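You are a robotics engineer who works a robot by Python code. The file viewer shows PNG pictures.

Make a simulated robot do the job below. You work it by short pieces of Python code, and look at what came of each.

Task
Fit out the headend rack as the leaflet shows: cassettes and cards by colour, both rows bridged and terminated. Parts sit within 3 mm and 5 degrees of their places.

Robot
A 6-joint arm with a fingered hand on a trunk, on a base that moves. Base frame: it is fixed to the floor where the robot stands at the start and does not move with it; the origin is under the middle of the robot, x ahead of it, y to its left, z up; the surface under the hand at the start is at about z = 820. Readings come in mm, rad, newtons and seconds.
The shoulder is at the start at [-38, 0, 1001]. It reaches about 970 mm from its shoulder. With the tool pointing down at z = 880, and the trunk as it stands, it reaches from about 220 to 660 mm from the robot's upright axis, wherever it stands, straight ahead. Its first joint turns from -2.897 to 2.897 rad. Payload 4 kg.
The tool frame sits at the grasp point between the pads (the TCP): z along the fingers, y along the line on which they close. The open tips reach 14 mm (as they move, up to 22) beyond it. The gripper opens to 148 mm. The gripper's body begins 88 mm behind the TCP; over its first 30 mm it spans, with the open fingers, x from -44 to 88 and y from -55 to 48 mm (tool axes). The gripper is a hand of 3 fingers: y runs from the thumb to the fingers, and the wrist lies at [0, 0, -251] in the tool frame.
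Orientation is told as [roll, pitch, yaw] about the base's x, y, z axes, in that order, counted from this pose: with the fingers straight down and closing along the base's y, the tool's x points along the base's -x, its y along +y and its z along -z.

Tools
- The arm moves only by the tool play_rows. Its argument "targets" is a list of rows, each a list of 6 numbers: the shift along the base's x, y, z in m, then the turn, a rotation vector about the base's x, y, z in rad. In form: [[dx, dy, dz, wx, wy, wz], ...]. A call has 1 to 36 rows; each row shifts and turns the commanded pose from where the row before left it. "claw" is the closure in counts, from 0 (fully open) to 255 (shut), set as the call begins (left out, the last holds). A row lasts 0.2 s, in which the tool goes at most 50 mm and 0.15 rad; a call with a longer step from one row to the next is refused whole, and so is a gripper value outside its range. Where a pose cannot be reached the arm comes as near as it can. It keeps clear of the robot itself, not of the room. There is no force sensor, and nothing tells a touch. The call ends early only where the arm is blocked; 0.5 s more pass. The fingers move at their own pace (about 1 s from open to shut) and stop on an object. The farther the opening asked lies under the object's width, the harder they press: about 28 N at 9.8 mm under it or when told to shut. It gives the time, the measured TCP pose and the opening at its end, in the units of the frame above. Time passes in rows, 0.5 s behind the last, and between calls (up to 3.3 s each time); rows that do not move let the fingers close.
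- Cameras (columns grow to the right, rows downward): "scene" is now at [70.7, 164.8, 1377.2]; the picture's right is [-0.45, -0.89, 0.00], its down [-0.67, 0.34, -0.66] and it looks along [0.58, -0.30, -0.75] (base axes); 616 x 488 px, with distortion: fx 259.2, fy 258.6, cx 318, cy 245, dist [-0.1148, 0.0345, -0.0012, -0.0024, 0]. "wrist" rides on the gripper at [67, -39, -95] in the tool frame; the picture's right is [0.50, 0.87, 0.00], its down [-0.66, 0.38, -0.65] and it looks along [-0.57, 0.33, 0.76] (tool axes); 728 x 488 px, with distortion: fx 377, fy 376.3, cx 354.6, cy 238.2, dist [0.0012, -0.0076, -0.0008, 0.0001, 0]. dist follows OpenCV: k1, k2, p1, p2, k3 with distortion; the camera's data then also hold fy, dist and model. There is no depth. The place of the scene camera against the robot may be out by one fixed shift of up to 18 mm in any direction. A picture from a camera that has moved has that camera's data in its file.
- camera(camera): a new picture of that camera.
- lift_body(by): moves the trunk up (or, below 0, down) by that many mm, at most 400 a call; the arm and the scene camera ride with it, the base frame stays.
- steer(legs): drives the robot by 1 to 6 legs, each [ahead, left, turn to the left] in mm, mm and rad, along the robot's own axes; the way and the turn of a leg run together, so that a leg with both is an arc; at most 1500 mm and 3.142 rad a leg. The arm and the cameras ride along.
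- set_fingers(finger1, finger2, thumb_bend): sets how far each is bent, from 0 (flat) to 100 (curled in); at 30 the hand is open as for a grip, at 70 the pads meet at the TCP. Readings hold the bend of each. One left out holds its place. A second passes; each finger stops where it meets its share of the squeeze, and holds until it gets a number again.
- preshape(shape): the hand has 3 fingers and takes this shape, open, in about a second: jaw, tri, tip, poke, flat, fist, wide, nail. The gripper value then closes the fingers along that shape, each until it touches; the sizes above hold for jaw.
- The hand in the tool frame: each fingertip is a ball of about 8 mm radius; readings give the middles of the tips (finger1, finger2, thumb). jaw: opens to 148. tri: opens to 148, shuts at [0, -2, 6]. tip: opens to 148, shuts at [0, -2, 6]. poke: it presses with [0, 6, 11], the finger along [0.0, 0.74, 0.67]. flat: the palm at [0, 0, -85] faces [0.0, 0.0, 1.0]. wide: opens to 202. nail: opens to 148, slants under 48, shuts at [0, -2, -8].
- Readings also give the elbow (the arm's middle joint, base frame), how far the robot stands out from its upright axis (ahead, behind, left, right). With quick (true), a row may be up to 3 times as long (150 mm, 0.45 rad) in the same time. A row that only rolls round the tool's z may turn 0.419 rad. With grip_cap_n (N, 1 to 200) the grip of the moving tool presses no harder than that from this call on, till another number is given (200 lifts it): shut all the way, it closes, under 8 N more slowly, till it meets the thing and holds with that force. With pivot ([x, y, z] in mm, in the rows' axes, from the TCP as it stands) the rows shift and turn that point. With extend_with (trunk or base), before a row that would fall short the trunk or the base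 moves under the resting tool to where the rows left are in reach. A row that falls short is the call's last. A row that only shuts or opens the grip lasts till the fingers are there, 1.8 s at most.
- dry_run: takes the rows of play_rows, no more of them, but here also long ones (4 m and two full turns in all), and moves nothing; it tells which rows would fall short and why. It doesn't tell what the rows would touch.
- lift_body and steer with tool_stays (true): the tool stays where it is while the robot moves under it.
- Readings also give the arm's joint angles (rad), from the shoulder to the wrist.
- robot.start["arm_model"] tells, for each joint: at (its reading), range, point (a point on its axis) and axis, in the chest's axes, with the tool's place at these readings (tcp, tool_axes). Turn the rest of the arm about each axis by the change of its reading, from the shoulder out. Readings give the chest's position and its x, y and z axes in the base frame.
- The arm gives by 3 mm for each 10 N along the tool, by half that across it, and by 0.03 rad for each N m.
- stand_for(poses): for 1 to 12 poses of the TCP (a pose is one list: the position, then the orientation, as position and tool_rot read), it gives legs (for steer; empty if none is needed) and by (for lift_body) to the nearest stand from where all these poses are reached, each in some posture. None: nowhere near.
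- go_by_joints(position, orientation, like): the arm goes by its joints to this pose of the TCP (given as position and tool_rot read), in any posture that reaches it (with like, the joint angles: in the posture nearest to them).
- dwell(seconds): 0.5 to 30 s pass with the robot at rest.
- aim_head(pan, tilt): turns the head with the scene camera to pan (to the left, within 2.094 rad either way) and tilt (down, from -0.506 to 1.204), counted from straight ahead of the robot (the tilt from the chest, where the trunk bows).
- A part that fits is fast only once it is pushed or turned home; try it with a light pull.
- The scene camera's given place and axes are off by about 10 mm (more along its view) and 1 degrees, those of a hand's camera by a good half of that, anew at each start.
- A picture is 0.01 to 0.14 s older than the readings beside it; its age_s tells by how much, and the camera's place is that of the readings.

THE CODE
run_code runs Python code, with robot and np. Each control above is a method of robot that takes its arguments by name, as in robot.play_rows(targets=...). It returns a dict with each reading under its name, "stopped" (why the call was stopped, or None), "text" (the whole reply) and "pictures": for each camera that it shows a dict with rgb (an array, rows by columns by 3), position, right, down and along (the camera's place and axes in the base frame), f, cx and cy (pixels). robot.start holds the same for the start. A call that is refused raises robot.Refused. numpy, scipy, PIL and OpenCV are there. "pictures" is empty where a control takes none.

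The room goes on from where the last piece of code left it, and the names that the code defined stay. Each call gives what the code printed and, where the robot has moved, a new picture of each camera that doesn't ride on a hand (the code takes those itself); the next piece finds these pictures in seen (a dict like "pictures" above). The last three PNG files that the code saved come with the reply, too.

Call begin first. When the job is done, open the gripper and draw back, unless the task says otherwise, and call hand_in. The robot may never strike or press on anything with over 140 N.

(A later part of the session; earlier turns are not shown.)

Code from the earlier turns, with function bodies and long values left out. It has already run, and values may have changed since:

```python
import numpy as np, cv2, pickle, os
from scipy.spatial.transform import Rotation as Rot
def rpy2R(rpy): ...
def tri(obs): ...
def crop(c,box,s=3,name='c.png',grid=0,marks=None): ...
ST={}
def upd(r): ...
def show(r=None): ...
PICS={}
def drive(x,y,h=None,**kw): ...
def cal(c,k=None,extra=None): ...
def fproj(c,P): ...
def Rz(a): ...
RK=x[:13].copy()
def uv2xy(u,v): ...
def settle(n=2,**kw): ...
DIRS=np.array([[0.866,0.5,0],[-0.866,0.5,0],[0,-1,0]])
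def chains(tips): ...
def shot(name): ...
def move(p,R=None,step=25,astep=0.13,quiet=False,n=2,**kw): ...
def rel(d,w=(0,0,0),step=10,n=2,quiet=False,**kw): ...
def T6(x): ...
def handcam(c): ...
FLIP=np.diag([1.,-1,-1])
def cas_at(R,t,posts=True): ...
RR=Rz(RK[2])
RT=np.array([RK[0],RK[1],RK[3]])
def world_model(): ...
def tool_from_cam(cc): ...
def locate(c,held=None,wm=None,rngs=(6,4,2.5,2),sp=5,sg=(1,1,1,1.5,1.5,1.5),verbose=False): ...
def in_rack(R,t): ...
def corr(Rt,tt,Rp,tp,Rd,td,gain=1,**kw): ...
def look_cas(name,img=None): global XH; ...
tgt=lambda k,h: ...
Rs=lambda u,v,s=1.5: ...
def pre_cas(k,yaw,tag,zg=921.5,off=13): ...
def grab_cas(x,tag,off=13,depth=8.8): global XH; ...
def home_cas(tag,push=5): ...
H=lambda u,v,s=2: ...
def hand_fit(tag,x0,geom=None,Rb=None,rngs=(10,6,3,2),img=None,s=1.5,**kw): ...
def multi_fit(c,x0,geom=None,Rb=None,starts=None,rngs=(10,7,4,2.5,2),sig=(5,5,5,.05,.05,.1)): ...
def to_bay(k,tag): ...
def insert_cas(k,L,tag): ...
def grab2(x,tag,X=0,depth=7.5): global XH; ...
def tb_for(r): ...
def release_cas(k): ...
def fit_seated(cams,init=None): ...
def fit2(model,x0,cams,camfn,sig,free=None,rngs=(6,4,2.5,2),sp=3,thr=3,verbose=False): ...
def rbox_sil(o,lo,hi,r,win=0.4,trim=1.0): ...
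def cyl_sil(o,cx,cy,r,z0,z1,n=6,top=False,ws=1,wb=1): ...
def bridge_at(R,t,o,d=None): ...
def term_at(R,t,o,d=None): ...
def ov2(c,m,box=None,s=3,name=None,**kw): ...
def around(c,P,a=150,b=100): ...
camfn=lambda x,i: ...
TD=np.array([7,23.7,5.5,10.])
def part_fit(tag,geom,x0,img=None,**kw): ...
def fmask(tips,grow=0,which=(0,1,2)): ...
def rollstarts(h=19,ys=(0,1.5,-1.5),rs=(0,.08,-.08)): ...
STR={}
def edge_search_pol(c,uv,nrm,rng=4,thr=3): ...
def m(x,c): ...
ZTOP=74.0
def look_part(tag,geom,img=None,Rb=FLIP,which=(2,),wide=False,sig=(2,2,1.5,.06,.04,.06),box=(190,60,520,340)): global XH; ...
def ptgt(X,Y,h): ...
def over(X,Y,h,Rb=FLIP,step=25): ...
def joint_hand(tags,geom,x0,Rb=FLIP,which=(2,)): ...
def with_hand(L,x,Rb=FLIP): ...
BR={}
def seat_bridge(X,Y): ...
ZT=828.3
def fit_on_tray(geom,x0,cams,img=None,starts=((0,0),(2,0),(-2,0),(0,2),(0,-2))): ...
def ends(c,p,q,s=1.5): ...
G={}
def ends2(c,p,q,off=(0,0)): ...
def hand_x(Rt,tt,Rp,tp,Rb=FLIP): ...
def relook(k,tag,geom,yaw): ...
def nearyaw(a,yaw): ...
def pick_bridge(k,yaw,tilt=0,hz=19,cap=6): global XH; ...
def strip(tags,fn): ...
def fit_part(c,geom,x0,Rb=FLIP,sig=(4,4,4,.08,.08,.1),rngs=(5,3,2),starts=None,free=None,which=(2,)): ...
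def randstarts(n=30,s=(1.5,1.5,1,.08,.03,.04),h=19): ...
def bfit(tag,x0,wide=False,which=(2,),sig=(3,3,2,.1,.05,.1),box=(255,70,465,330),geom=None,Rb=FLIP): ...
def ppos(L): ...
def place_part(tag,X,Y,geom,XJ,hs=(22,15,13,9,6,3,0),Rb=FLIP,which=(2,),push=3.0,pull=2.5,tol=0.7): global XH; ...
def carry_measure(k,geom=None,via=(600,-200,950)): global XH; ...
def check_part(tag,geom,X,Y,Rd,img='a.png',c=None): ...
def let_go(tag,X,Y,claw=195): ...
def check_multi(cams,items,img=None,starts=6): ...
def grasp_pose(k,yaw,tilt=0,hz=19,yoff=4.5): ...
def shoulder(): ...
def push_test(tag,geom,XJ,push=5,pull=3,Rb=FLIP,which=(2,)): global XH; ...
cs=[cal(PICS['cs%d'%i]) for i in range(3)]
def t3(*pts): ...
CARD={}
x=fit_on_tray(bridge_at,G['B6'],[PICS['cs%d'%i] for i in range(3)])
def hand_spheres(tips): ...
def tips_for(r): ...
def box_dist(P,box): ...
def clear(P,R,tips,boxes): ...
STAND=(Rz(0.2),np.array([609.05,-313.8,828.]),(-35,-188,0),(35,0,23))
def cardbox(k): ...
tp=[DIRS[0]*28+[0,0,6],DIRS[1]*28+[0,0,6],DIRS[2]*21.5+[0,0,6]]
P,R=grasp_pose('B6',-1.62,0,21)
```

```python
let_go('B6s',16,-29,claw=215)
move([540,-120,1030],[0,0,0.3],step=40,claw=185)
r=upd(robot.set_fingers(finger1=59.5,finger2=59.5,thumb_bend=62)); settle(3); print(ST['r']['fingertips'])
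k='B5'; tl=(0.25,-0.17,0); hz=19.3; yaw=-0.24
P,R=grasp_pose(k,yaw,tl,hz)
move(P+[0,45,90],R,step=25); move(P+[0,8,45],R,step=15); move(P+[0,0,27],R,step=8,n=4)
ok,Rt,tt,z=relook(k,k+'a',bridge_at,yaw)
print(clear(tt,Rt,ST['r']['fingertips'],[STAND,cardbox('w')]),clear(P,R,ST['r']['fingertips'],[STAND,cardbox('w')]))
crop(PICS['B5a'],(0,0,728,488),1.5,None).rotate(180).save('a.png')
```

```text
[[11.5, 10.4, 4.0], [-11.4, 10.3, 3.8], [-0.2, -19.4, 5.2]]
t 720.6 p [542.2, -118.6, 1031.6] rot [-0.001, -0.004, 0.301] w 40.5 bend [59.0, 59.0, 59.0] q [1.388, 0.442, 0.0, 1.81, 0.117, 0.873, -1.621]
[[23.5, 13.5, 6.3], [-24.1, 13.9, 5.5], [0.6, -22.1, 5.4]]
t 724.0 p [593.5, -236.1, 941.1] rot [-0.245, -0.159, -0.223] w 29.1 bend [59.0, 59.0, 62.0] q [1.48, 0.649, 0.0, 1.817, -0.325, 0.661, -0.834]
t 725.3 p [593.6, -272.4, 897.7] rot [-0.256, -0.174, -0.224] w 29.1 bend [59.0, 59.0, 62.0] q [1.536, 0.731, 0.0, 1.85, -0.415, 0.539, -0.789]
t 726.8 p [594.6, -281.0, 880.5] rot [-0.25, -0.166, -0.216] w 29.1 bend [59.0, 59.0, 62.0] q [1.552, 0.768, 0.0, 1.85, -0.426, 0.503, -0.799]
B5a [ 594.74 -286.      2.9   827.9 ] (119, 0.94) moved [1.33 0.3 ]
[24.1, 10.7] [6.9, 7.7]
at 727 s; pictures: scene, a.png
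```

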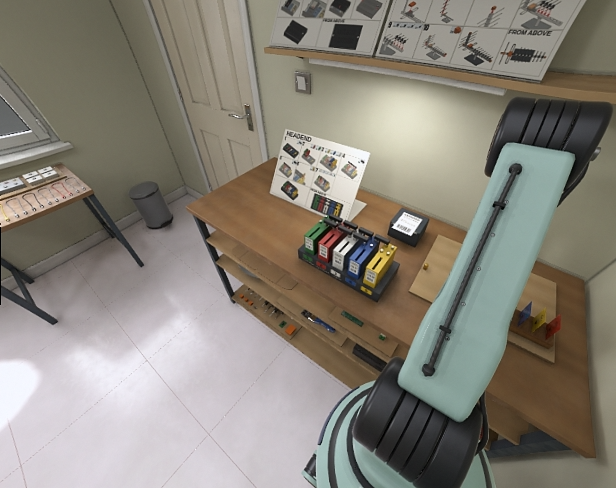

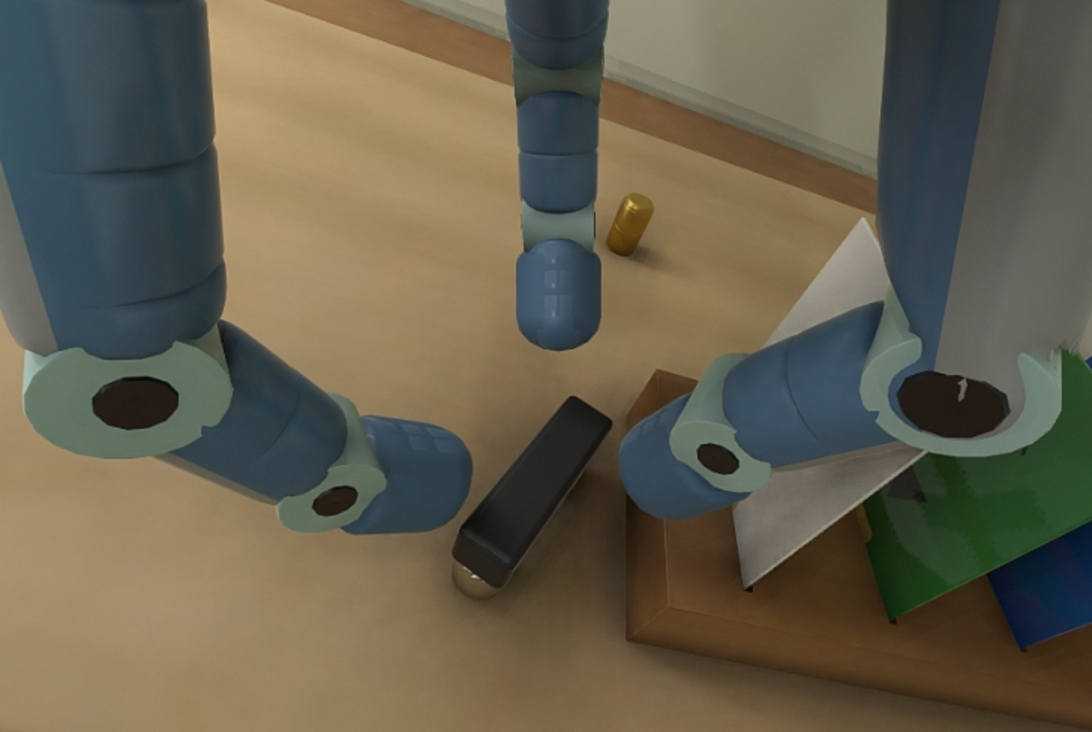

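```python
yaw=nearyaw(G[k][2],yaw); P,R=grasp_pose(k,yaw,tl,hz); P[2]+=z-ZT
rel(P-tt,Rot.from_matrix(R@Rt.T).as_rotvec(),step=6,quiet=True)
ok,Rt,tt,z=relook(k,k+'b',bridge_at,yaw)
if ok:
    P,R=grasp_pose(k,yaw,tl,hz); P[2]+=z-ZT; e=P-tt; print('err',Rt.T@e)
    if np.abs(e).max()>1.3: rel(e,step=2,quiet=True); tt=P
    settle(1,claw=255,grip_cap_n=6); settle(4)
    x0=hand_x(Rt,tt,Rz(yaw+np.pi),np.r_[G[k][:2],z]); x=bfit(k+'c',x0,True)
    rel([0,2,8],step=2,quiet=True); XH=bfit(k+'d',x,True)
strip([k+'b',k+'c',k+'d'],'a.png')
```

```text
B5b [ 595.74 -285.75    2.9   827.29] (114, 0.96) moved [1.   0.25]
err [-0.69  1.31  0.74]
B5c [ 1.87 -2.2  25.57] [-14.47   8.79   0.86] (48, 90, 0.82) [[7.5, 6.4, 6.3], [-7.4, 5.0, 6.3], [-0.7, -19.8, 6.6]] [70.0, 70.0, 64.0]
B5d [ 1.31 -2.57 26.42] [-13.28   8.27   0.92] (48, 89, 0.83) [[7.0, 4.4, 6.4], [-7.4, 5.0, 6.3], [-0.7, -19.8, 6.6]] [70.0, 70.0, 64.0]
at 732 s; pictures: scene, a.png
```

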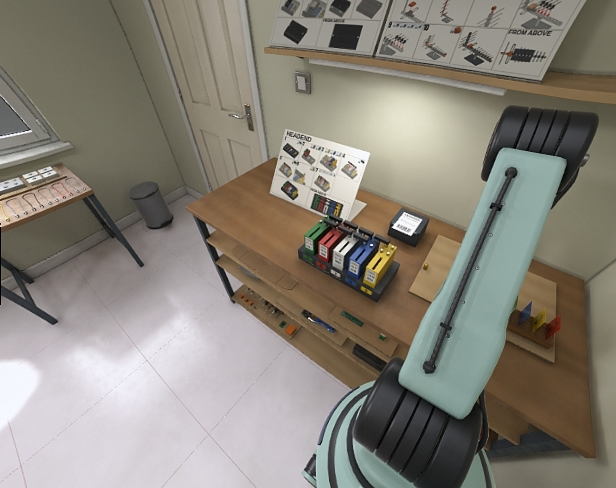

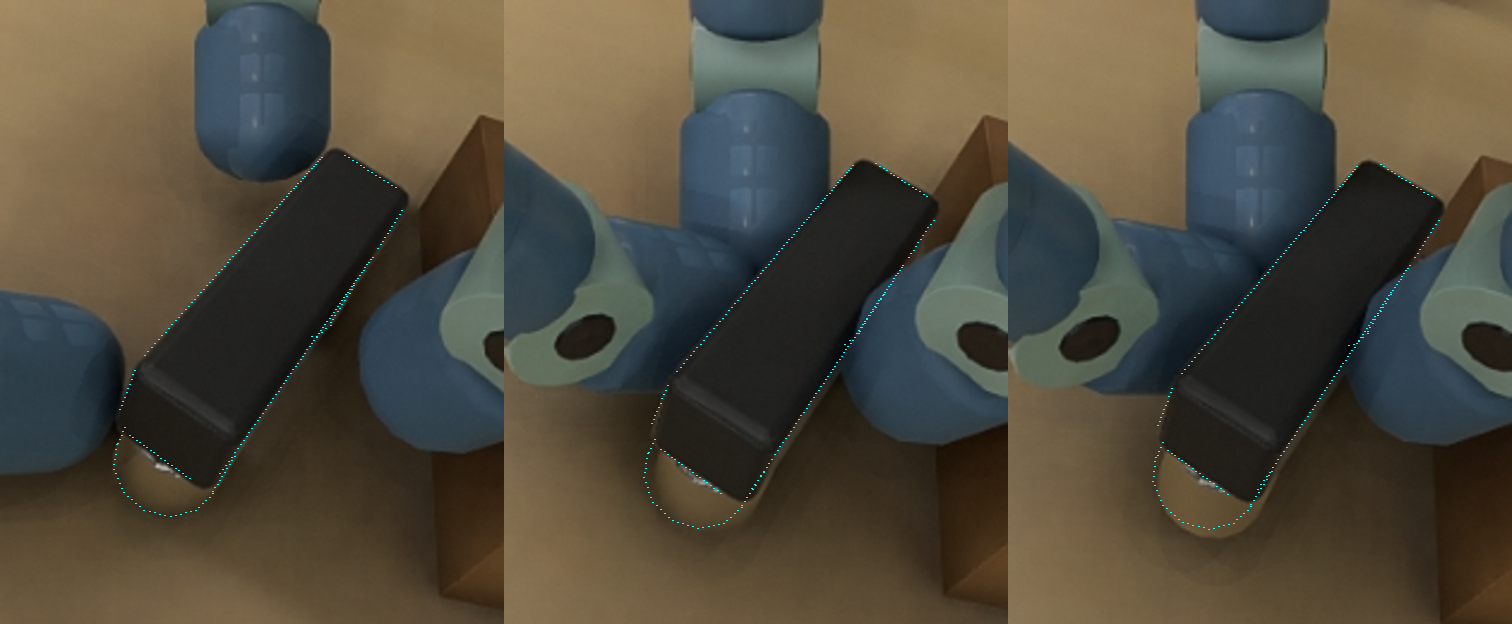

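```python
rel([0,50,50],step=12,quiet=True)
move([620,-180,940],step=20,quiet=True); XH=bfit('B5e',XH,True)
move([620,-170,950],[-0.2,-0.14,0.6],step=30,quiet=True); XH=bfit('B5f',XH,True)
move([620,-170,960],[-0.2,-0.14,1.35],step=30,quiet=True); XH=bfit('B5g',XH,True)
XJ=joint_hand(['B5e','B5f','B5g'],bridge_at,XH); strip(['B5e','B5f','B5g'],'a.png')
```

```text
B5e [ 3.56 -5.24 24.93] [-9.43 12.06 -0.1 ] (62, 100, 0.96) [[7.0, 4.4, 6.4], [-7.4, 5.0, 6.3], [0.3, -21.2, 7.2]] [70.0, 70.0, 64.0]
B5f [ 3.34 -5.12 24.28] [-9.62 11.13  0.  ] (52, 89, 0.85) [[7.0, 4.4, 6.4], [-6.6, 4.5, 5.2], [0.0, -20.7, 6.3]] [70.0, 70.0, 64.0]
B5g [ 3.64 -5.45 23.28] [-9.29 11.16 -0.06] (52, 91, 0.91) [[7.0, 4.4, 6.4], [-6.6, 4.5, 5.2], [0.0, -20.7, 6.3]] [70.0, 70.0, 64.0]
joint [ 3.67 -5.31 23.9 ] [-9.42 11.59 -0.1 ] (274, 0.74)
at 739 s; pictures: scene, a.png
```

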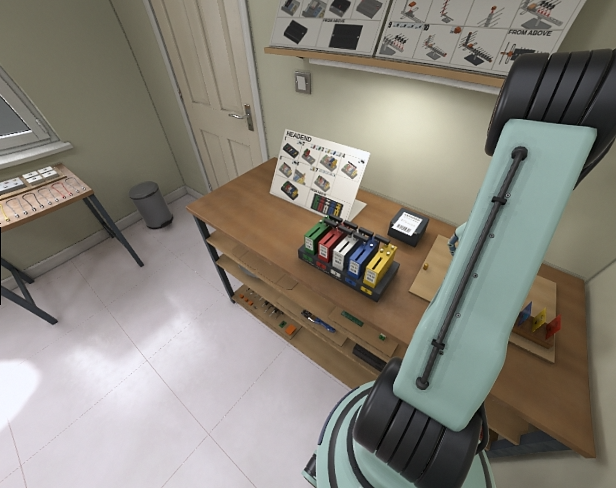

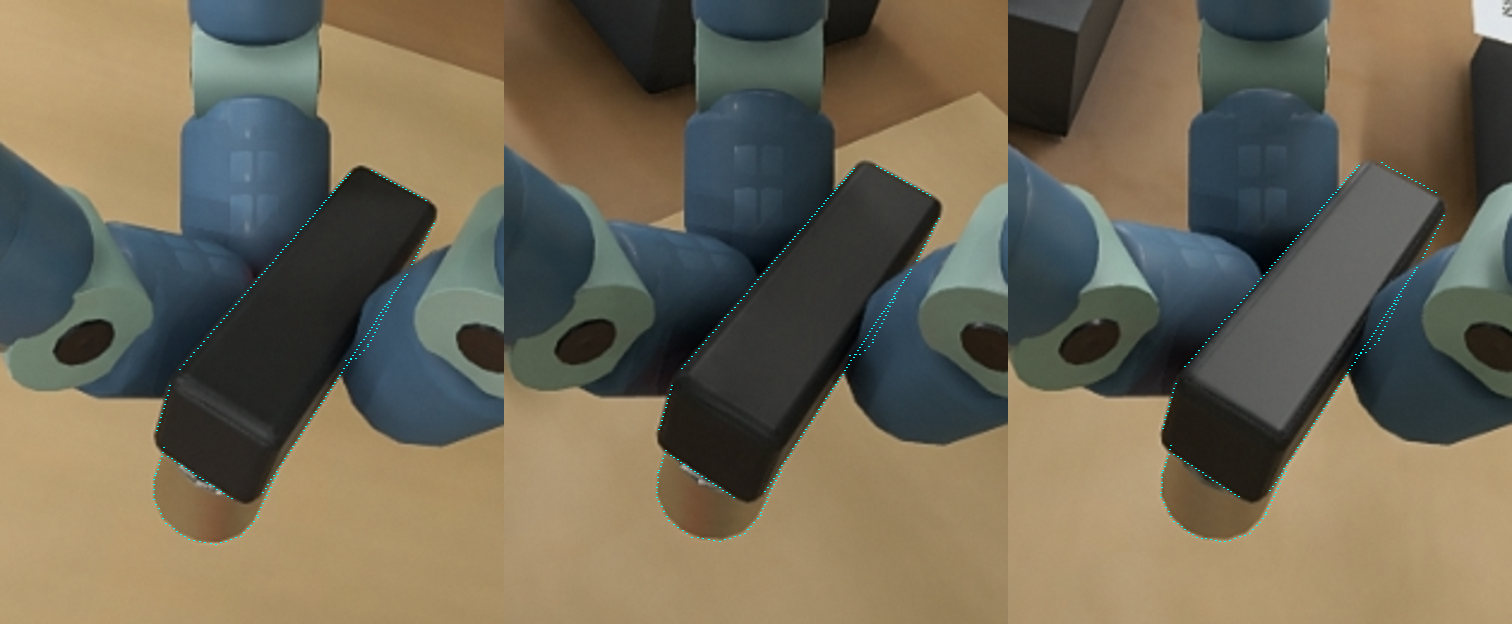

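```python
XJ=joint_hand(['B5f','B5g'],bridge_at,XH); XH=XJ.copy()
move([560,-120,1020],step=30,quiet=True)
over(16,-87,50)
ok,L=place_part('B5',16,-87,bridge_at,XJ,push=4.5,pull=3.0); print(ok)
```

```text
joint [ 3.78 -5.37 23.73] [-9.17 11.74 -0.17] (180, 0.8)
t 742.3 p [457.7, 31.1, 1016.5] rot [-0.165, -0.206, 1.76] w 12.0 bend [70.0, 70.0, 64.0] q [1.086, 0.333, 0.0, 2.033, 0.389, 0.524, -2.993]
B5_0 hand [ 3.61 -5.22 24.24] [-9.4  11.9  -0.21] (46, 80, 0.91) | loc (429, 0.15) 
     at [ 15.32 -86.77  49.09] rot [-0.24  0.03  0.03] tool [  6.2 -88.   72.4]
B5_h22 hand [ 3.64 -5.21 24.23] [-9.49 11.93 -0.45] (44, 83, 0.86) | loc (478, 0.15) 
     at [ 16.16 -85.96  23.24] rot [-0.53  0.44  0.24] tool [  7.2 -87.1  46.6]
B5_h15 hand [ 3.72 -5.31 24.23] [-9.14 12.1  -0.63] (41, 85, 0.82) | loc (488, 0.15) 
     at [ 15.99 -85.65  14.6 ] rot [-1.14 -0.23 -0.14] tool [  6.8 -86.4  37.9]
B5_h13 hand [ 3.67 -5.3  24.28] [-9.15 12.06 -0.63] (42, 83, 0.86) | loc (488, 0.15) 
     at [ 16.04 -85.62  14.62] rot [-1.1  -0.23 -0.12] tool [  6.8 -86.4  38. ]
B5_r0 hand [ 3.67 -5.29 24.29] [-9.18 12.03 -0.63] (41, 83, 0.82) | loc (488, 0.15) 
     at [ 16.06 -85.6   14.65] rot [-1.07 -0.2  -0.11] tool [  6.9 -86.4  38. ]
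B5_r1 hand [ 3.61 -5.3  24.35] [-9.11 11.96 -0.62] (40, 84, 0.8) | loc (492, 0.15) 
     at [ 15.75 -85.77  13.3 ] rot [-1.31  0.21 -0.09] tool [  6.7 -86.5  36.8]
B5_r2 hand [ 3.54 -5.25 24.43] [-9.21 11.88 -0.63] (41, 80, 0.85) | loc (490, 0.16) 
     at [ 15.83 -85.63  13.27] rot [-1.21  0.29 -0.11] tool [  6.8 -86.5  36.8]
B5_h9 hand [ 3.73 -4.93 24.19] [-7.85 12.21  0.98] (37, 100, 0.54) | loc (497, 0.17) 
     at [ 15.31 -84.76  10.28] rot [-1.09 -1.29 -1.9 ] tool [  6.5 -85.5  33.6]
B5_h6 hand [ 3.75 -4.92 24.15] [-7.86 12.23  0.86] (37, 101, 0.5) | loc (494, 0.16) 
     at [ 15.25 -84.84  10.33] rot [-1.12 -1.29 -1.78] tool [  6.5 -85.6  33.7]
STALL [ 15.63 -84.96  10.81]
False
at 749 s; pictures: scene, a.png
```

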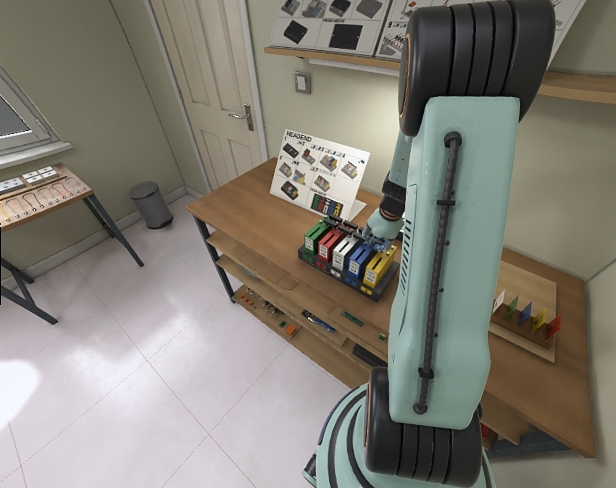

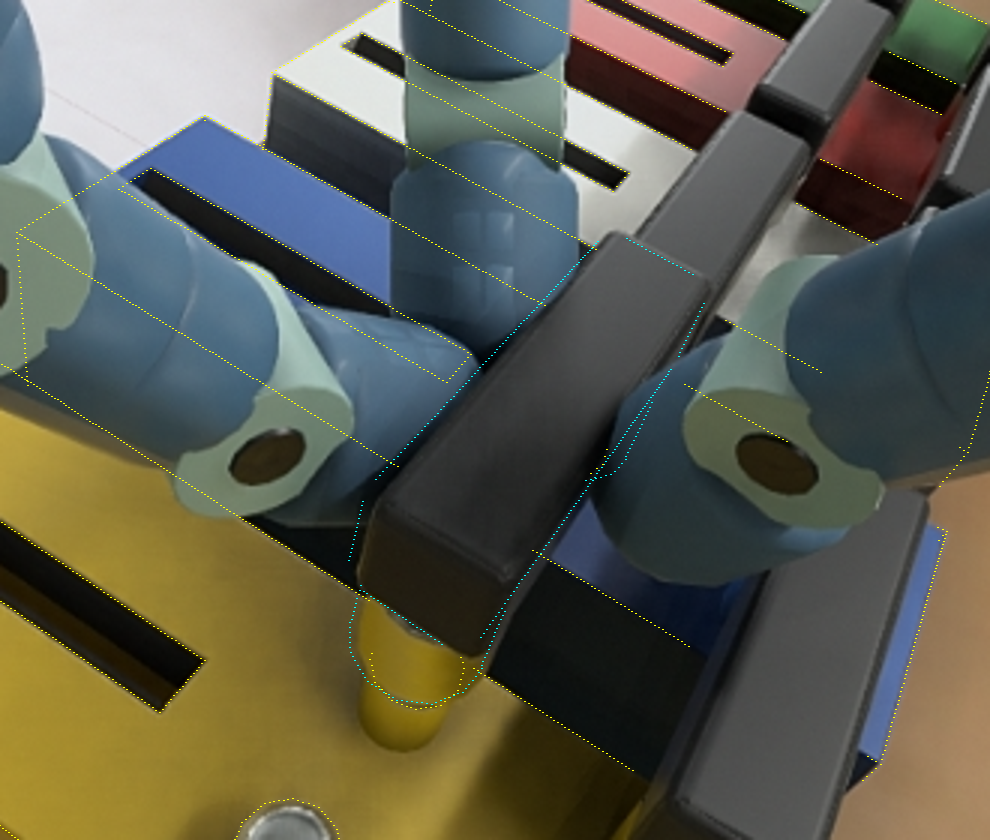

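```python
print(ST['r']['text'])
rel([0,0,8],[0,0,-0.01],step=3); rel([0,0,30],[0,0,-0.1],step=8)
drive(*uv2xy(-268,-120),tool_stays=True); show()
XH=bfit('B5h',XJ); strip(['B5h'],'a.png')
```

```text
time_s: 749.1
position: [457.2, 32.6, 976.9]
tool_rot: [-0.164, -0.19, 1.75]
width: 12.0
shape: jaw
bend: [70.0, 70.0, 64.0]
fingertips: [[7.0, 4.4, 6.4], [-6.6, 4.5, 5.2], [0.0, -20.7, 6.3]]
joint angles: [1.068, 0.41, 0.0, 2.049, 0.426, 0.435, -3.018]
elbow: [221.5, -143.4, 1474.5]
out of reach, approached as far as the arm can: row 1 (row 1: joint 6 at its end (1 is at the shoulder); short by 4.0 mm and 0.035 rad)
joints allow a turn about the tool's z of: [5.934, 0.0]
trunk travel left (down, up): [-303.0, 14.0]
robot x, y, heading: [76.9, -273.6, 1.713]
stands out: [293.0, 260.0, 353.0, 475.0]
chest position: [84.9, -316.2, 1158.6]
chest axes: [[-0.1409, 0.9856, -0.0934], [-0.9899, -0.1415, 0.0], [-0.0132, 0.0925, 0.9956]]
head pan, tilt: [-0.902, 0.798]
t 750.2 p [456.5, 32.9, 985.4] rot [-0.165, -0.191, 1.741] w 12.0 bend [70.0, 70.0, 64.0] q [1.068, 0.394, 0.0, 2.046, 0.405, 0.452, -2.986]
t 751.5 p [456.3, 32.1, 1016.0] rot [-0.16, -0.184, 1.642] w 12.0 bend [70.0, 70.0, 64.0] q [1.059, 0.333, 0.0, 2.026, 0.293, 0.515, -2.772]
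base [92.0, -383.2, 1.707] stands [405.0, 260.0, 353.0, 474.0]
t 754.3 p [456.6, 31.9, 1015.4] rot [-0.168, -0.19, 1.646] w 12.0 bend [70.0, 70.0, 64.0] q [0.864, 0.454, 0.0, 1.798, 0.152, 0.583, -2.454]
B5h [ 4.4  -7.53 21.64] [-5.19 11.58  2.52] (46, 93, 0.77) [[7.0, 4.4, 6.4], [-6.6, 4.5, 5.2], [0.0, -20.7, 6.3]] [70.0, 70.0, 64.0]
at 754 s; pictures: scene, a.png
```

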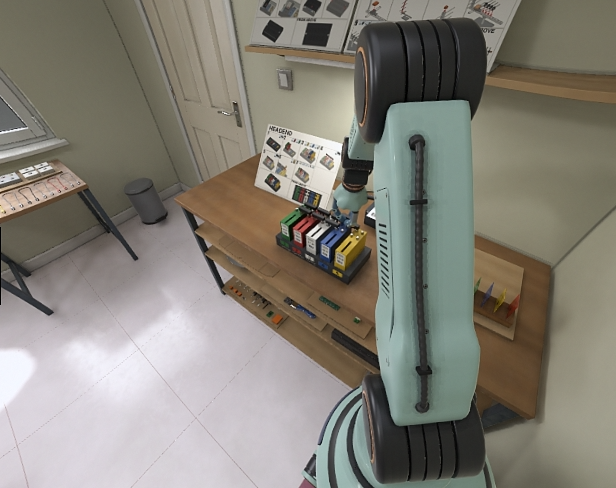

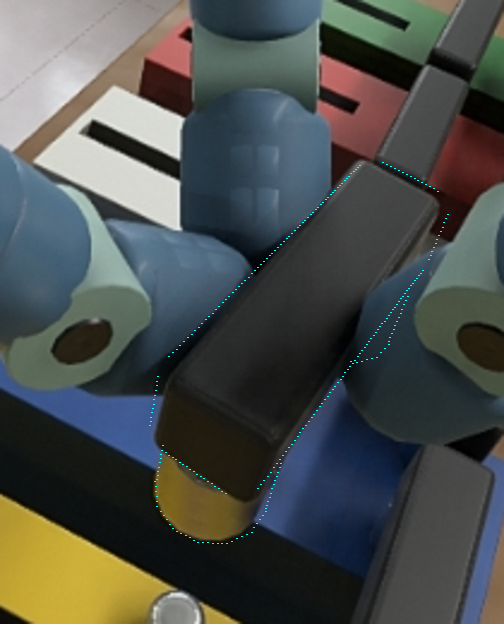

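```python
def upd(r):
    ST['r']=r; ST['p']=np.array(r['position'],float); ST['R']=rpy2R(r['tool_rot'])
    if r.get('stopped'): print('STOPPED:',r['stopped'])
    for l in r.get('text','').split('\n'):
        if 'out of reach' in l or 'blocked' in l or 'short' in l: print('!!',l)
    return r
XH=XJ.copy(); over(16,-87,40)
ok,L=place_part('B5x',16,-87,bridge_at,XJ,push=4.5,pull=3.0); print(ok)
```

```text
t 755.0 p [458.1, 31.0, 1006.2] rot [-0.168, -0.205, 1.757] w 12.0 bend [70.0, 70.0, 64.0] q [0.887, 0.469, 0.0, 1.81, 0.251, 0.562, -2.672]
B5x_0 hand [ 3.83 -5.45 24.12] [-8.82 12.31 -0.42] (50, 85, 0.89) | loc (465, 0.14) 
     at [ 16.51 -86.83  38.93] rot [-0.58 -0.53  0.01] tool [  7.2 -87.8  62.1]
B5x_h22 hand [ 3.65 -5.39 24.22] [-9.03 11.98 -0.54] (40, 83, 0.84) | loc (479, 0.16) 
     at [ 15.74 -87.03  20.71] rot [-0.54  0.01  0.12] tool [  6.6 -88.1  44. ]
B5x_h15 hand [ 3.55 -5.3  24.37] [-9.17 11.87 -0.57] (44, 81, 0.86) | loc (486, 0.15) 
     at [ 16.05 -86.51  15.23] rot [-0.14 -0.18  0.72] tool [  6.9 -87.9  38.6]
B5x_h13 hand [ 3.64 -5.34 24.3 ] [-9.05 12.01 -0.62] (43, 81, 0.84) | loc (492, 0.15) 
     at [ 16.73 -85.88  12.84] rot [ 0.14 -0.03  0.19] tool [  7.6 -87.3  36.2]
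B5x_r0 hand [ 3.56 -5.29 24.37] [-9.23 11.9  -0.73] (39, 78, 0.87) | loc (488, 0.16) 
     at [ 15.48 -87.27  13.09] rot [-0.56  0.05  0.66] tool [  6.4 -88.5  36.5]
B5x_r1 hand [ 3.54 -5.29 24.42] [-9.16 11.88 -0.67] (41, 79, 0.86) | loc (492, 0.15) 
     at [ 16.31 -86.67  12.07] rot [-0.53 -0.01  0.6 ] tool [  7.2 -87.9  35.6]
B5x_h9 hand [ 3.5  -5.3  24.47] [-9.07 11.84 -0.57] (39, 77, 0.87) | loc (501, 0.15) 
     at [ 16.64 -86.11   9.62] rot [ 0.22 -0.3   0.44] tool [  7.4 -87.7  33.1]
B5x_h6 hand [ 3.11 -4.76 23.05] [-9.04  9.87  0.43] (45, 84, 0.75) | loc (510, 0.15) 
     at [ 15.66 -86.17   5.89] rot [ 2.25 -0.17 -0.38] tool [  7.2 -87.8  28. ]
B5x_h3 hand [ 3.79 -4.72 23.98] [-8.3  11.97 -0.23] (44, 83, 0.76) | loc (516, 0.14) 
     at [ 15.68 -87.26   3.26] rot [-0.6  -0.83 -0.46] tool [  7.2 -88.1  26.5]
B5x_h0 hand [ 3.81 -4.67 24.21] [-8.67 12.62  1.34] (37, 90, 0.64) | loc (522, 0.14) 
     at [ 15.34 -86.74  -0.73] rot [-0.75 -0.06 -1.56] tool [  7.  -87.8  22.7]
B5x_push hand [ 3.29 -5.43 23.7 ] [-7.06 12.95  1.82] (38, 90, 0.74) | loc (526, 0.12) 
     at [ 15.87 -86.16  -1.31] rot [-0.81 -1.98 -2.15] tool [  6.7 -87.7  21.4]
B5x_pull hand [ 4.27 -4.67 24.59] [-9.36 13.29  1.37] (35, 90, 0.67) | loc (525, 0.15) 
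     at [ 15.05 -86.8   -0.65] rot [-1.39  0.72 -1.45] tool [  6.6 -87.5  23.3]
push -1.3119030584765596 pull -0.6515563439048719
True
at 767 s; pictures: scene, a.png
```

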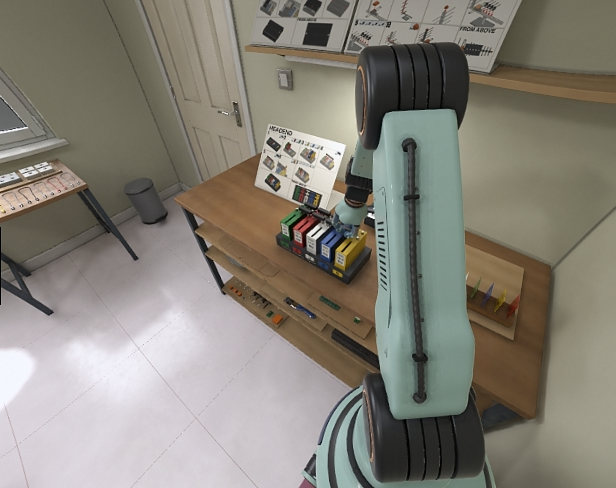

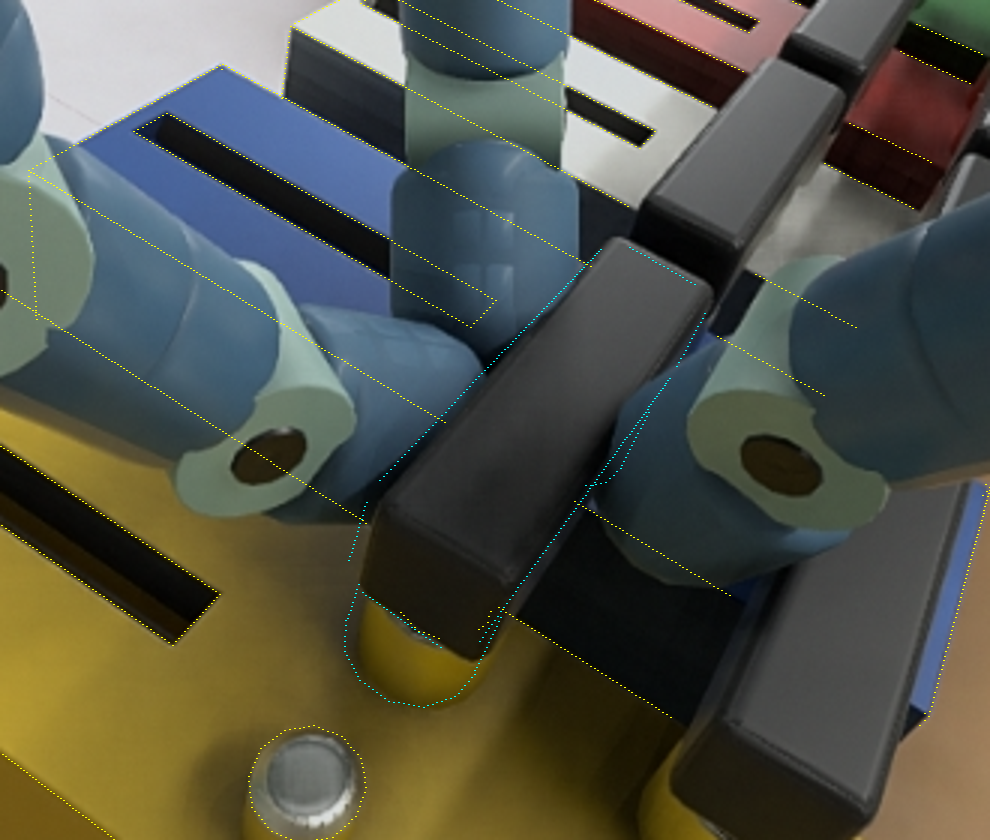

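```python
let_go('B5s',16,-87,claw=215)
def bars(): return [(R,t,(-24.3,-6.3,12),(24.3,6.3,25.4)) for R,t in BR.values()]
def term_pose(X,Y,yaw,lean=0,hz=19.5,h=0):
    R=RR@Rot.from_rotvec([lean,0,0]).as_matrix()@rpy2R([0,0,yaw])
    return RT+RR@[X,Y,ZTOP+h+hz]-R@[0,0,6],R
for X in (48,16):
    ob=bars()+([(RR,RT+RR@[48,-127,ZTOP],(-6,-6,0),(6,6,24))] if X==16 else [])
    for lean in (0,.1,.2):
        res=[]
        for yaw in np.radians(np.arange(-180,180,5)):
            P,R=term_pose(X,-127,yaw,lean); res.append((min(clear(P,R,tips_for(12.5),ob)),round(np.degrees(yaw))))
        res.sort(reverse=True); print(X,lean,res[:8])
```

```text
[[10.4, 7.1, 6.1], [-11.1, 6.8, 4.7], [0.1, -25.2, 6.3]]
48 0 [(1.4, -120), (0.2, -125), (0.1, 125), (0.1, 5), (0.1, -115), (-0.1, 115), (-0.1, -5), (-0.2, 120)]
48 0.1 [(1.7, -120), (1.3, 120), (1.3, 0), (0.6, 115), (0.6, -5), (0.6, -125), (0.5, 125), (0.4, 5)]
48 0.2 [(2.0, 120), (2.0, 0), (2.0, -120), (1.0, 115), (1.0, -5), (1.0, -125), (0.9, 125), (0.9, 5)]
16 0 [(1.3, 120), (0.2, 115), (0.1, 125), (-0.0, 5), (-0.0, -115), (-0.1, 0), (-0.1, -5), (-0.1, -120)]
16 0.1 [(1.7, 120), (1.3, 0), (1.3, -120), (0.6, 115), (0.5, 125), (0.4, 5), (0.4, -115), (0.3, -5)]
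16 0.2 [(2.0, 120), (1.6, 0), (1.6, -120), (1.0, 115), (0.9, 125), (0.9, 5), (0.9, -115), (0.7, -5)]
at 772 s; pictures: scene
```

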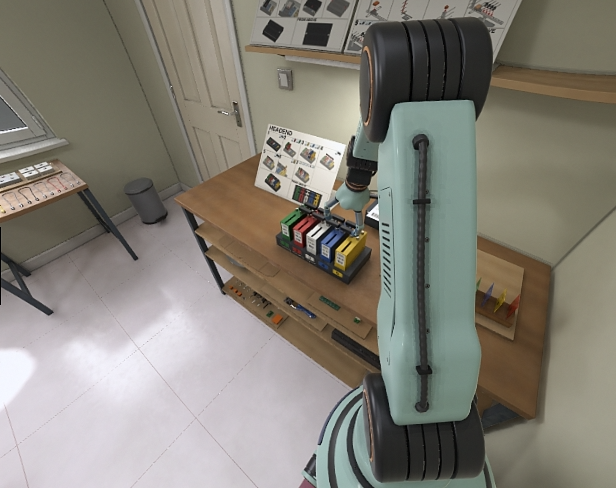

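```python
RTERM=RR@Rot.from_rotvec([0.08,0,0]).as_matrix()@rpy2R([0,0,0])
def pick_term(k,R=RTERM,hz=19.5,cap=5):
    global XH
    pose=lambda z: np.r_[G[k][:2],z+hz]-R@[0,0,6]
    P=pose(ZT); move(P+[0,0,50],R,step=25,claw=200,quiet=True); move(P+[0,0,25],R,step=10,n=4,quiet=True)
    ok,Rt,tt,z=relook(k,k+'a',term_at,0)
    if not ok: strip([k+'a'],'a.png'); return False
    rel(pose(z)-tt,Rot.from_matrix(R@Rt.T).as_rotvec(),step=7,quiet=True)
    for j in range(3):
        ok,Rt,tt,z=relook(k,k+'b',term_at,0)
        if not ok: strip([k+'a',k+'b'],'a.png'); return False
        e=pose(z)-tt; print('err',Rt.T@e)
        if np.abs(e).max()<1.0 or j==2: break
        rel(e,step=2,quiet=True)
    settle(3,claw=222); settle(1,claw=255,grip_cap_n=cap); settle(4)
    x0=hand_x(Rt,tt,Rz(RK[2]+np.pi),np.r_[G[k][:2],z]); x=tfit(k+'c',x0)
    rel([0,0,8],step=2,quiet=True); XH=tfit(k+'d',x); strip([k+'b',k+'c',k+'d'],'a.png'); show(); return True
def tfit(tag,x0):
    c=shot(tag); st=randstarts(30,np.array([1,1,1,.06,.06,0]),0)
    for d in st: d[1]-=d[3]*19; d[0]+=d[4]*19
    x,mm,hc=fit_part(c,term_at,x0,sig=(3,3,2,.1,.1,.001),starts=st,which=(0,2))
    print(tag,x[:3],np.degrees(x[3:]),fit_part.q,c['tips'],ST['r']['bend']); STR[tag]=ov2(hc,mm,(285,110,425,290),3.5); return x
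move([560,-70,1020],[0,0,0.7],step=40)
pick_term('T1')
```

```text
t 774.1 p [559.6, -69.7, 1021.3] rot [-0.001, 0.003, 0.703] w 89.4 bend [46.0, 46.0, 46.0] q [1.119, 0.614, 0.0, 1.497, 0.101, 0.995, -1.735]
T1a [617.83 -89.82   0.02 828.08] (56, 0.7) moved [-0.07 -0.97]
at 777 s; pictures: scene, a.png
```

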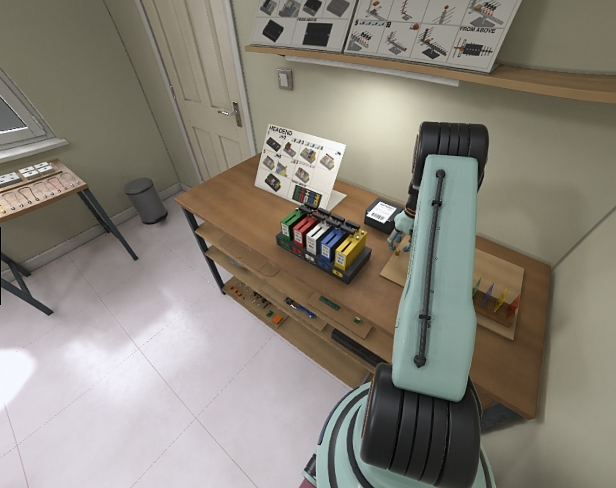

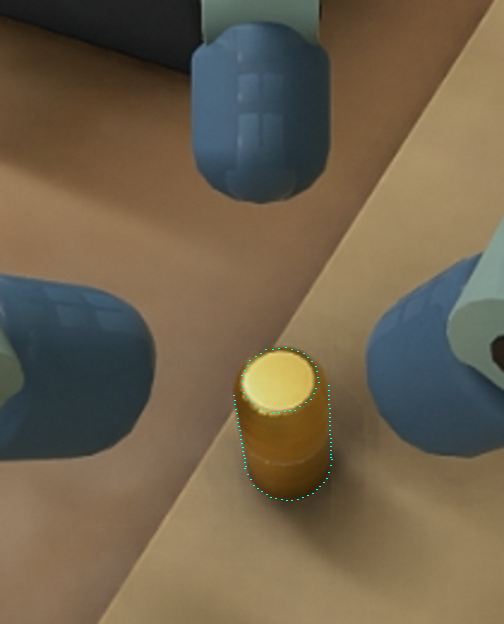

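```python
import inspect
def relook(k,tag,geom,yaw):
    c=shot(tag); x=fit_on_tray(geom,G[k],[c]); q=fit_on_tray.q; d=x[:2]-G[k][:2]
    Rt,tt=tool_from_cam(cal(c)); print(tag,x,q,'moved',d)
    ok=q[0]>(70 if geom is bridge_at else 30) and q[1]>(0.75 if geom is bridge_at else 0.55) and np.linalg.norm(d)<4
    if ok: G[k]=x[:3]
    STR[tag]=ov2(cal(c),geom(Rz(x[2]),np.r_[x[:2],x[3]],cal(c)['position']),(255,70,465,330),2.4)
    return ok,Rt,tt,x[3]
print(pick_term('T1'))
```

```text
T1a [617.76 -90.06  -0.02 828.1 ] (54, 0.65) moved [-0.14 -1.21]
T1b [618.24 -90.94  -0.01 828.31] (70, 0.8) moved [ 0.49 -0.88]
err [ 0.5   0.4  -1.15]
T1b [616.8  -89.63   0.   828.23] (67, 0.84) moved [-1.45  1.31]
err [-0.22 -0.25  0.38]
T1c [-1.92 -0.02 26.63] [ 4.48 -1.09 -0.21] (21, 35, 0.97) [[12.2, 7.2, 4.8], [-9.4, 5.9, 6.5], [-0.2, -12.9, 6.1]] [67.0, 68.0, 67.0]
T1d [-2.6  0.7 28.1] [ 3.82 -0.46 -0.21] (23, 33, 0.97) [[12.2, 7.2, 4.8], [-9.4, 5.9, 6.5], [-0.2, -12.9, 6.1]] [67.0, 68.0, 67.0]
t 786.4 p [619.2, -91.6, 862.9] rot [0.088, 0.005, 0.174] w 11.2 bend [67.0, 68.0, 67.0] q [1.213, 0.942, 0.0, 1.396, 0.25, 0.761, -1.422]
True
at 786 s; pictures: scene, a.png
```

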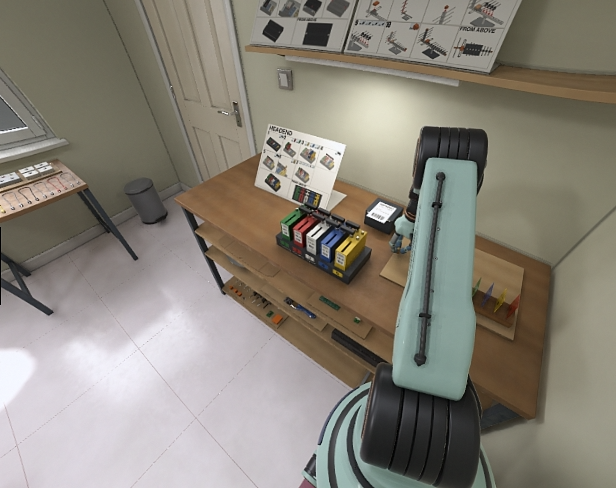

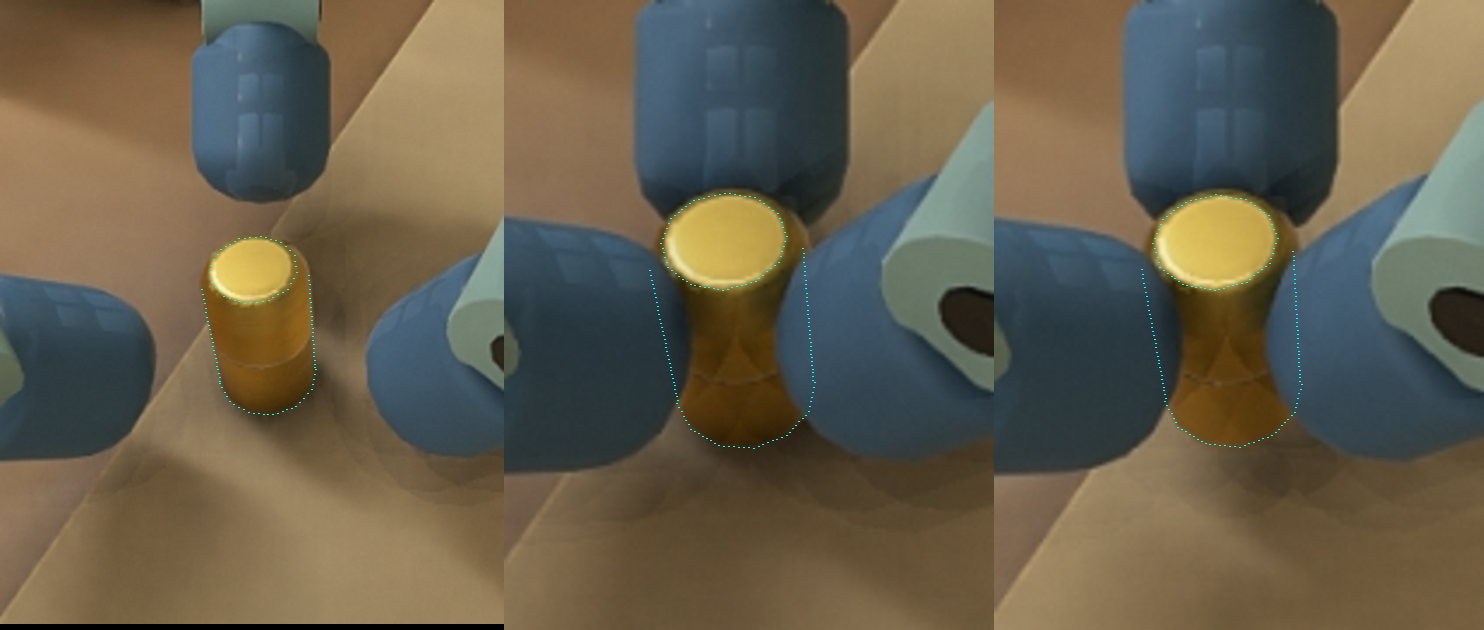

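```python
for t in ['T1b','T1c','T1d']:
    Rt,tt=tool_from_cam(cal(PICS[t])); print(t,tt,Rot.from_matrix(Rt@FLIP.T).as_rotvec(), PICS[t]['tips'])
E,B,w=term_at(np.eye(3),np.zeros(3),np.array([50.,0,100])); print(E.shape,len(B),w); print(np.round(E[:,0],1)[::3])
ims=[crop(PICS[t],(325,130,405,270),8,None).rotate(180) for t in ['T1b','T1c']]
from PIL import Image
W=sum(i.width for i in ims); im=Image.new('RGB',(W,ims[0].height)); x=0
for i in ims: im.paste(i,(x,0)); x+=i.width
im.save('a.png')
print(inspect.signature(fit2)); 
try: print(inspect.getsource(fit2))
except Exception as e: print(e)
```

```text
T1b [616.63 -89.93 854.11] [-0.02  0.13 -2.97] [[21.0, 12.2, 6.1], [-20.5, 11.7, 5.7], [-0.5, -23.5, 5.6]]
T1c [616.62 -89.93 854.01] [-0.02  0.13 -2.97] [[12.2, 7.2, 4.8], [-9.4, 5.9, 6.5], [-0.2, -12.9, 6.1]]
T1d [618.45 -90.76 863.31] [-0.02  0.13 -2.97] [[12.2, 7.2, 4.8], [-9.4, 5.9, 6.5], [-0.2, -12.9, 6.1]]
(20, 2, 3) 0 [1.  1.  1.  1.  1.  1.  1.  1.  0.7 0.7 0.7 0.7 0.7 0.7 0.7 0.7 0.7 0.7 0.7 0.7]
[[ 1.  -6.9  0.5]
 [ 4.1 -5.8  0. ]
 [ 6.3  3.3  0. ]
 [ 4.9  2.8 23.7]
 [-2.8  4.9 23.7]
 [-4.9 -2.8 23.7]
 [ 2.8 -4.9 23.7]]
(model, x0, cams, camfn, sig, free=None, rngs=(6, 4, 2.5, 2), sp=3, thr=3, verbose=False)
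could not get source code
at 786 s; pictures: a.png
```

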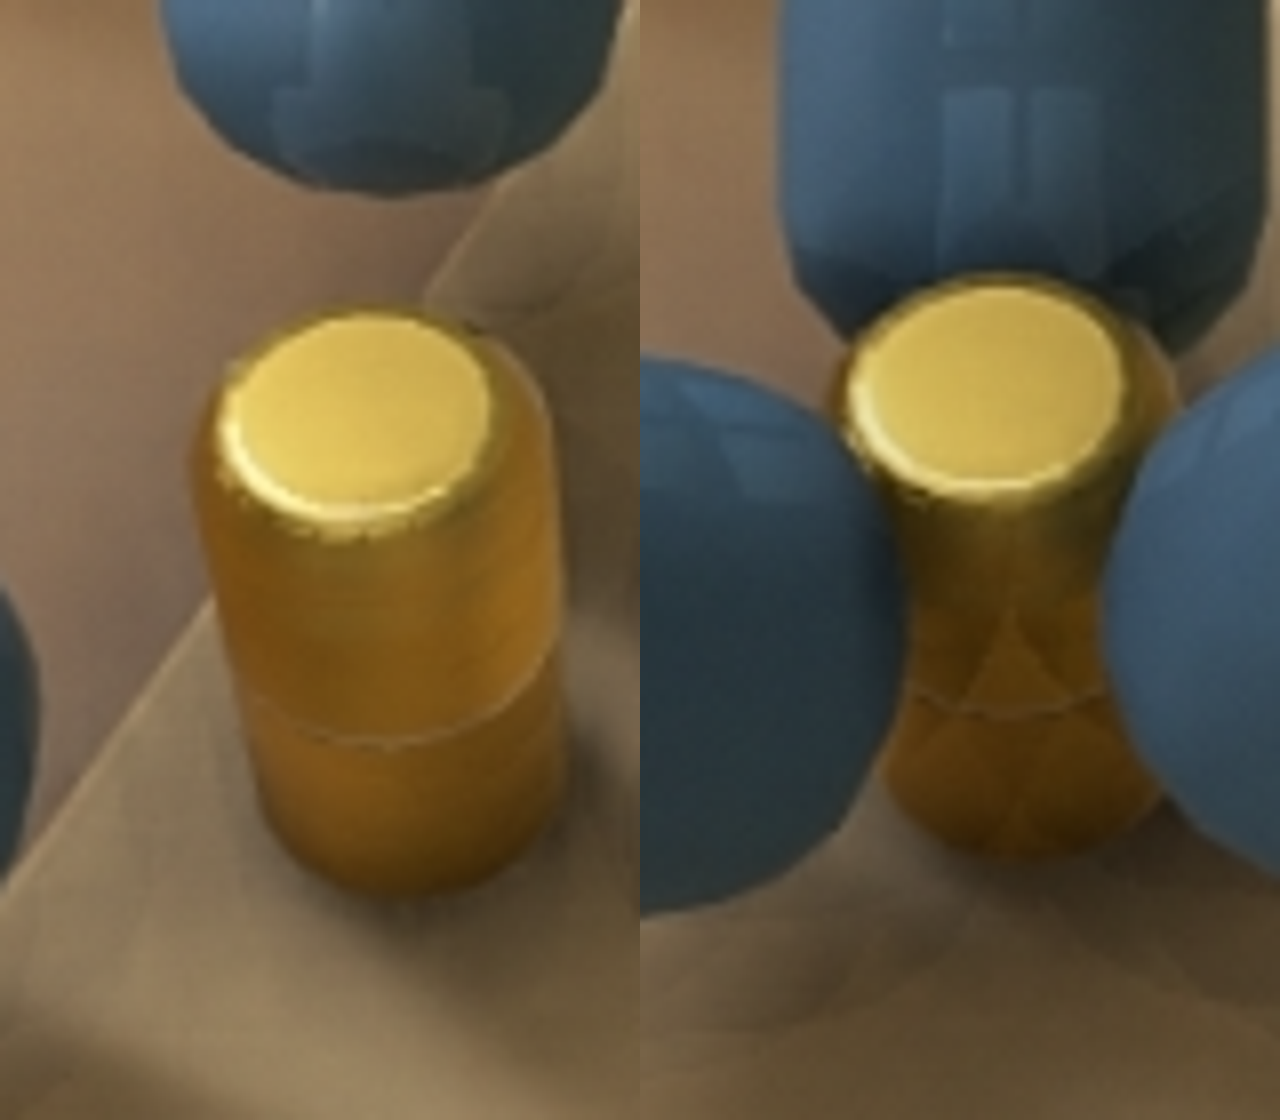

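```python
import cv2
from scipy import ndimage as ndi
from scipy.optimize import least_squares
def topface(c,guess=(361,218),rad=(12,24)):
    im=c['rgb'].astype(float); g=im[...,0]*.5+im[...,1]*.5
    cx,cy=guess
    for it in range(3):
        pts=[];A=np.linspace(0,2*np.pi,72,endpoint=False)
        for a in A:
            rr=np.arange(6,24,0.1); xs=cx+rr*np.cos(a); ys=cy+rr*np.sin(a)*0.8
            v=ndi.map_coordinates(im[...,1],[ys,xs],order=3)
            d=ndi.gaussian_filter1d(v,6,order=1); i=np.argmin(d)
            pts.append((xs[i],ys[i]))
        pts=np.array(pts,np.float32); e=cv2.fitEllipse(pts); cx,cy=e[0]
    return pts,e
for t in ['T1b','T1c','T1d']:
    pts,e=topface(PICS[t],(361,218)); hc=handcam(PICS[t])
    print(t,np.round(e[0],2),np.round(e[1],2),round(e[2],1), 'w',np.ptp(pts[:,0]).round(2))
print({k:v for k,v in hc.items() if k not in('rgb',)})
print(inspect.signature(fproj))
```

```text
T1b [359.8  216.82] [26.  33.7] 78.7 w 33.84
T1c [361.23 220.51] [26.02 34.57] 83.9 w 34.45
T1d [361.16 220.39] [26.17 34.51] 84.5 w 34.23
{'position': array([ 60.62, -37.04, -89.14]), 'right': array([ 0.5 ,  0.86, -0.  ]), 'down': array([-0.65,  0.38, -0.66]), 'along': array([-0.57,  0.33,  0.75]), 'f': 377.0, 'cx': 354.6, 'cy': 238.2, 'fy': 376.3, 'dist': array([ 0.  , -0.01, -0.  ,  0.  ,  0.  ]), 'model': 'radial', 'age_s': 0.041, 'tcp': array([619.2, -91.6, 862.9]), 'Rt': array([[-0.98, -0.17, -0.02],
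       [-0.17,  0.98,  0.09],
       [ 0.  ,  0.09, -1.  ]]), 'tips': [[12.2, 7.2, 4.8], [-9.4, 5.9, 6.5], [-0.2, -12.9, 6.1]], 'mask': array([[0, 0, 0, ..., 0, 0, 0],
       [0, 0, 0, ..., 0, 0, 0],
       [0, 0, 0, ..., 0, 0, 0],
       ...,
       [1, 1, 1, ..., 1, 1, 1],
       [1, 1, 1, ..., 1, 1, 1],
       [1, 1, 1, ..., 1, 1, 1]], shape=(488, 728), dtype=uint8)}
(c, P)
at 786 s; pictures: none, as the robot has not moved
```

```python
TD0=TD.copy()
# refit TD on the pre-grasp picture with pose on the tray
def m(x,c):
    TD[:]=x[3:7]; return term_at(Rz(0),np.r_[x[:2],x[2]],c['position'])
cams=[PICS['T1b'],PICS['T1a']]
x=fit2(m,np.r_[616.8,-89.63,ZT,7,23.7,5.17,10,np.zeros(12)],cams,lambda x,i:cal(cams[i],None,x[7+6*i:13+6*i]),np.r_[3,3,.3,.3,.5,.4,.01,[.6,.6,.6,1.2,1.2,1.2]*2],rngs=(3,2))
print(x[:7],fit2.q); TD[:]=x[3:7]
cc=cal(cams[0],None,x[7:13]); STR['x']=ov2(cc,m(x,cc),(285,110,425,290),3.5)
move([640,-170,900],step=15,quiet=True)
x0=np.array([1.3,-1.3,22.8,0.06,0,0])
def tfit(tag,x0,sz=2,new=True):
    c=shot(tag) if new else PICS[tag]; st=randstarts(30,np.array([.7,.7,min(sz,.7),.04,.04,0]),0)
    for d in st: d[1]-=d[3]*19; d[0]+=d[4]*19
    x,mm,hc=fit_part(c,term_at,x0,sig=(3,3,sz,.1,.1,.001),starts=st,which=(0,2),rngs=(3,2))
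    R,t=T6(x); ax=R@FLIP@[0,0,1]; ctr=t+ax*(6-t[2])/ax[2]
    print(tag,x[:3],np.degrees(x[3:]),fit_part.q,'axis at tips',ctr[:2],c['tips']); STR[tag]=ov2(hc,mm,(285,110,425,290),3.5); return x
xa=tfit('T1e',x0); xb=tfit('T1e',x0,0.05,False); tfit('T1d',x0,2,False)
strip(['x','T1e','T1d'],'a.png')
```

```text
[617.12 -89.92 828.29   6.93  23.64   5.08  10.  ] (119, 0.9)
T1e [ 0.35 -1.26 21.94] [ 2.8  -2.98 -0.  ] (22, 31, 1.0) axis at tips [ 1.18 -0.48] [[12.2, 7.2, 4.8], [-9.4, 5.9, 6.5], [0.3, -12.3, 6.0]]
T1e [-0.06 -1.02 22.81] [ 2.88 -2.62 -0.  ] (21, 30, 0.97) axis at tips [ 0.71 -0.17] [[12.2, 7.2, 4.8], [-9.4, 5.9, 6.5], [0.3, -12.3, 6.0]]
T1d [ 0.27 -0.95 21.96] [ 1.83 -3.19  0.  ] (22, 33, 0.97) axis at tips [ 1.16 -0.44] [[12.2, 7.2, 4.8], [-9.4, 5.9, 6.5], [-0.2, -12.9, 6.1]]
at 788 s; pictures: scene, a.png
```

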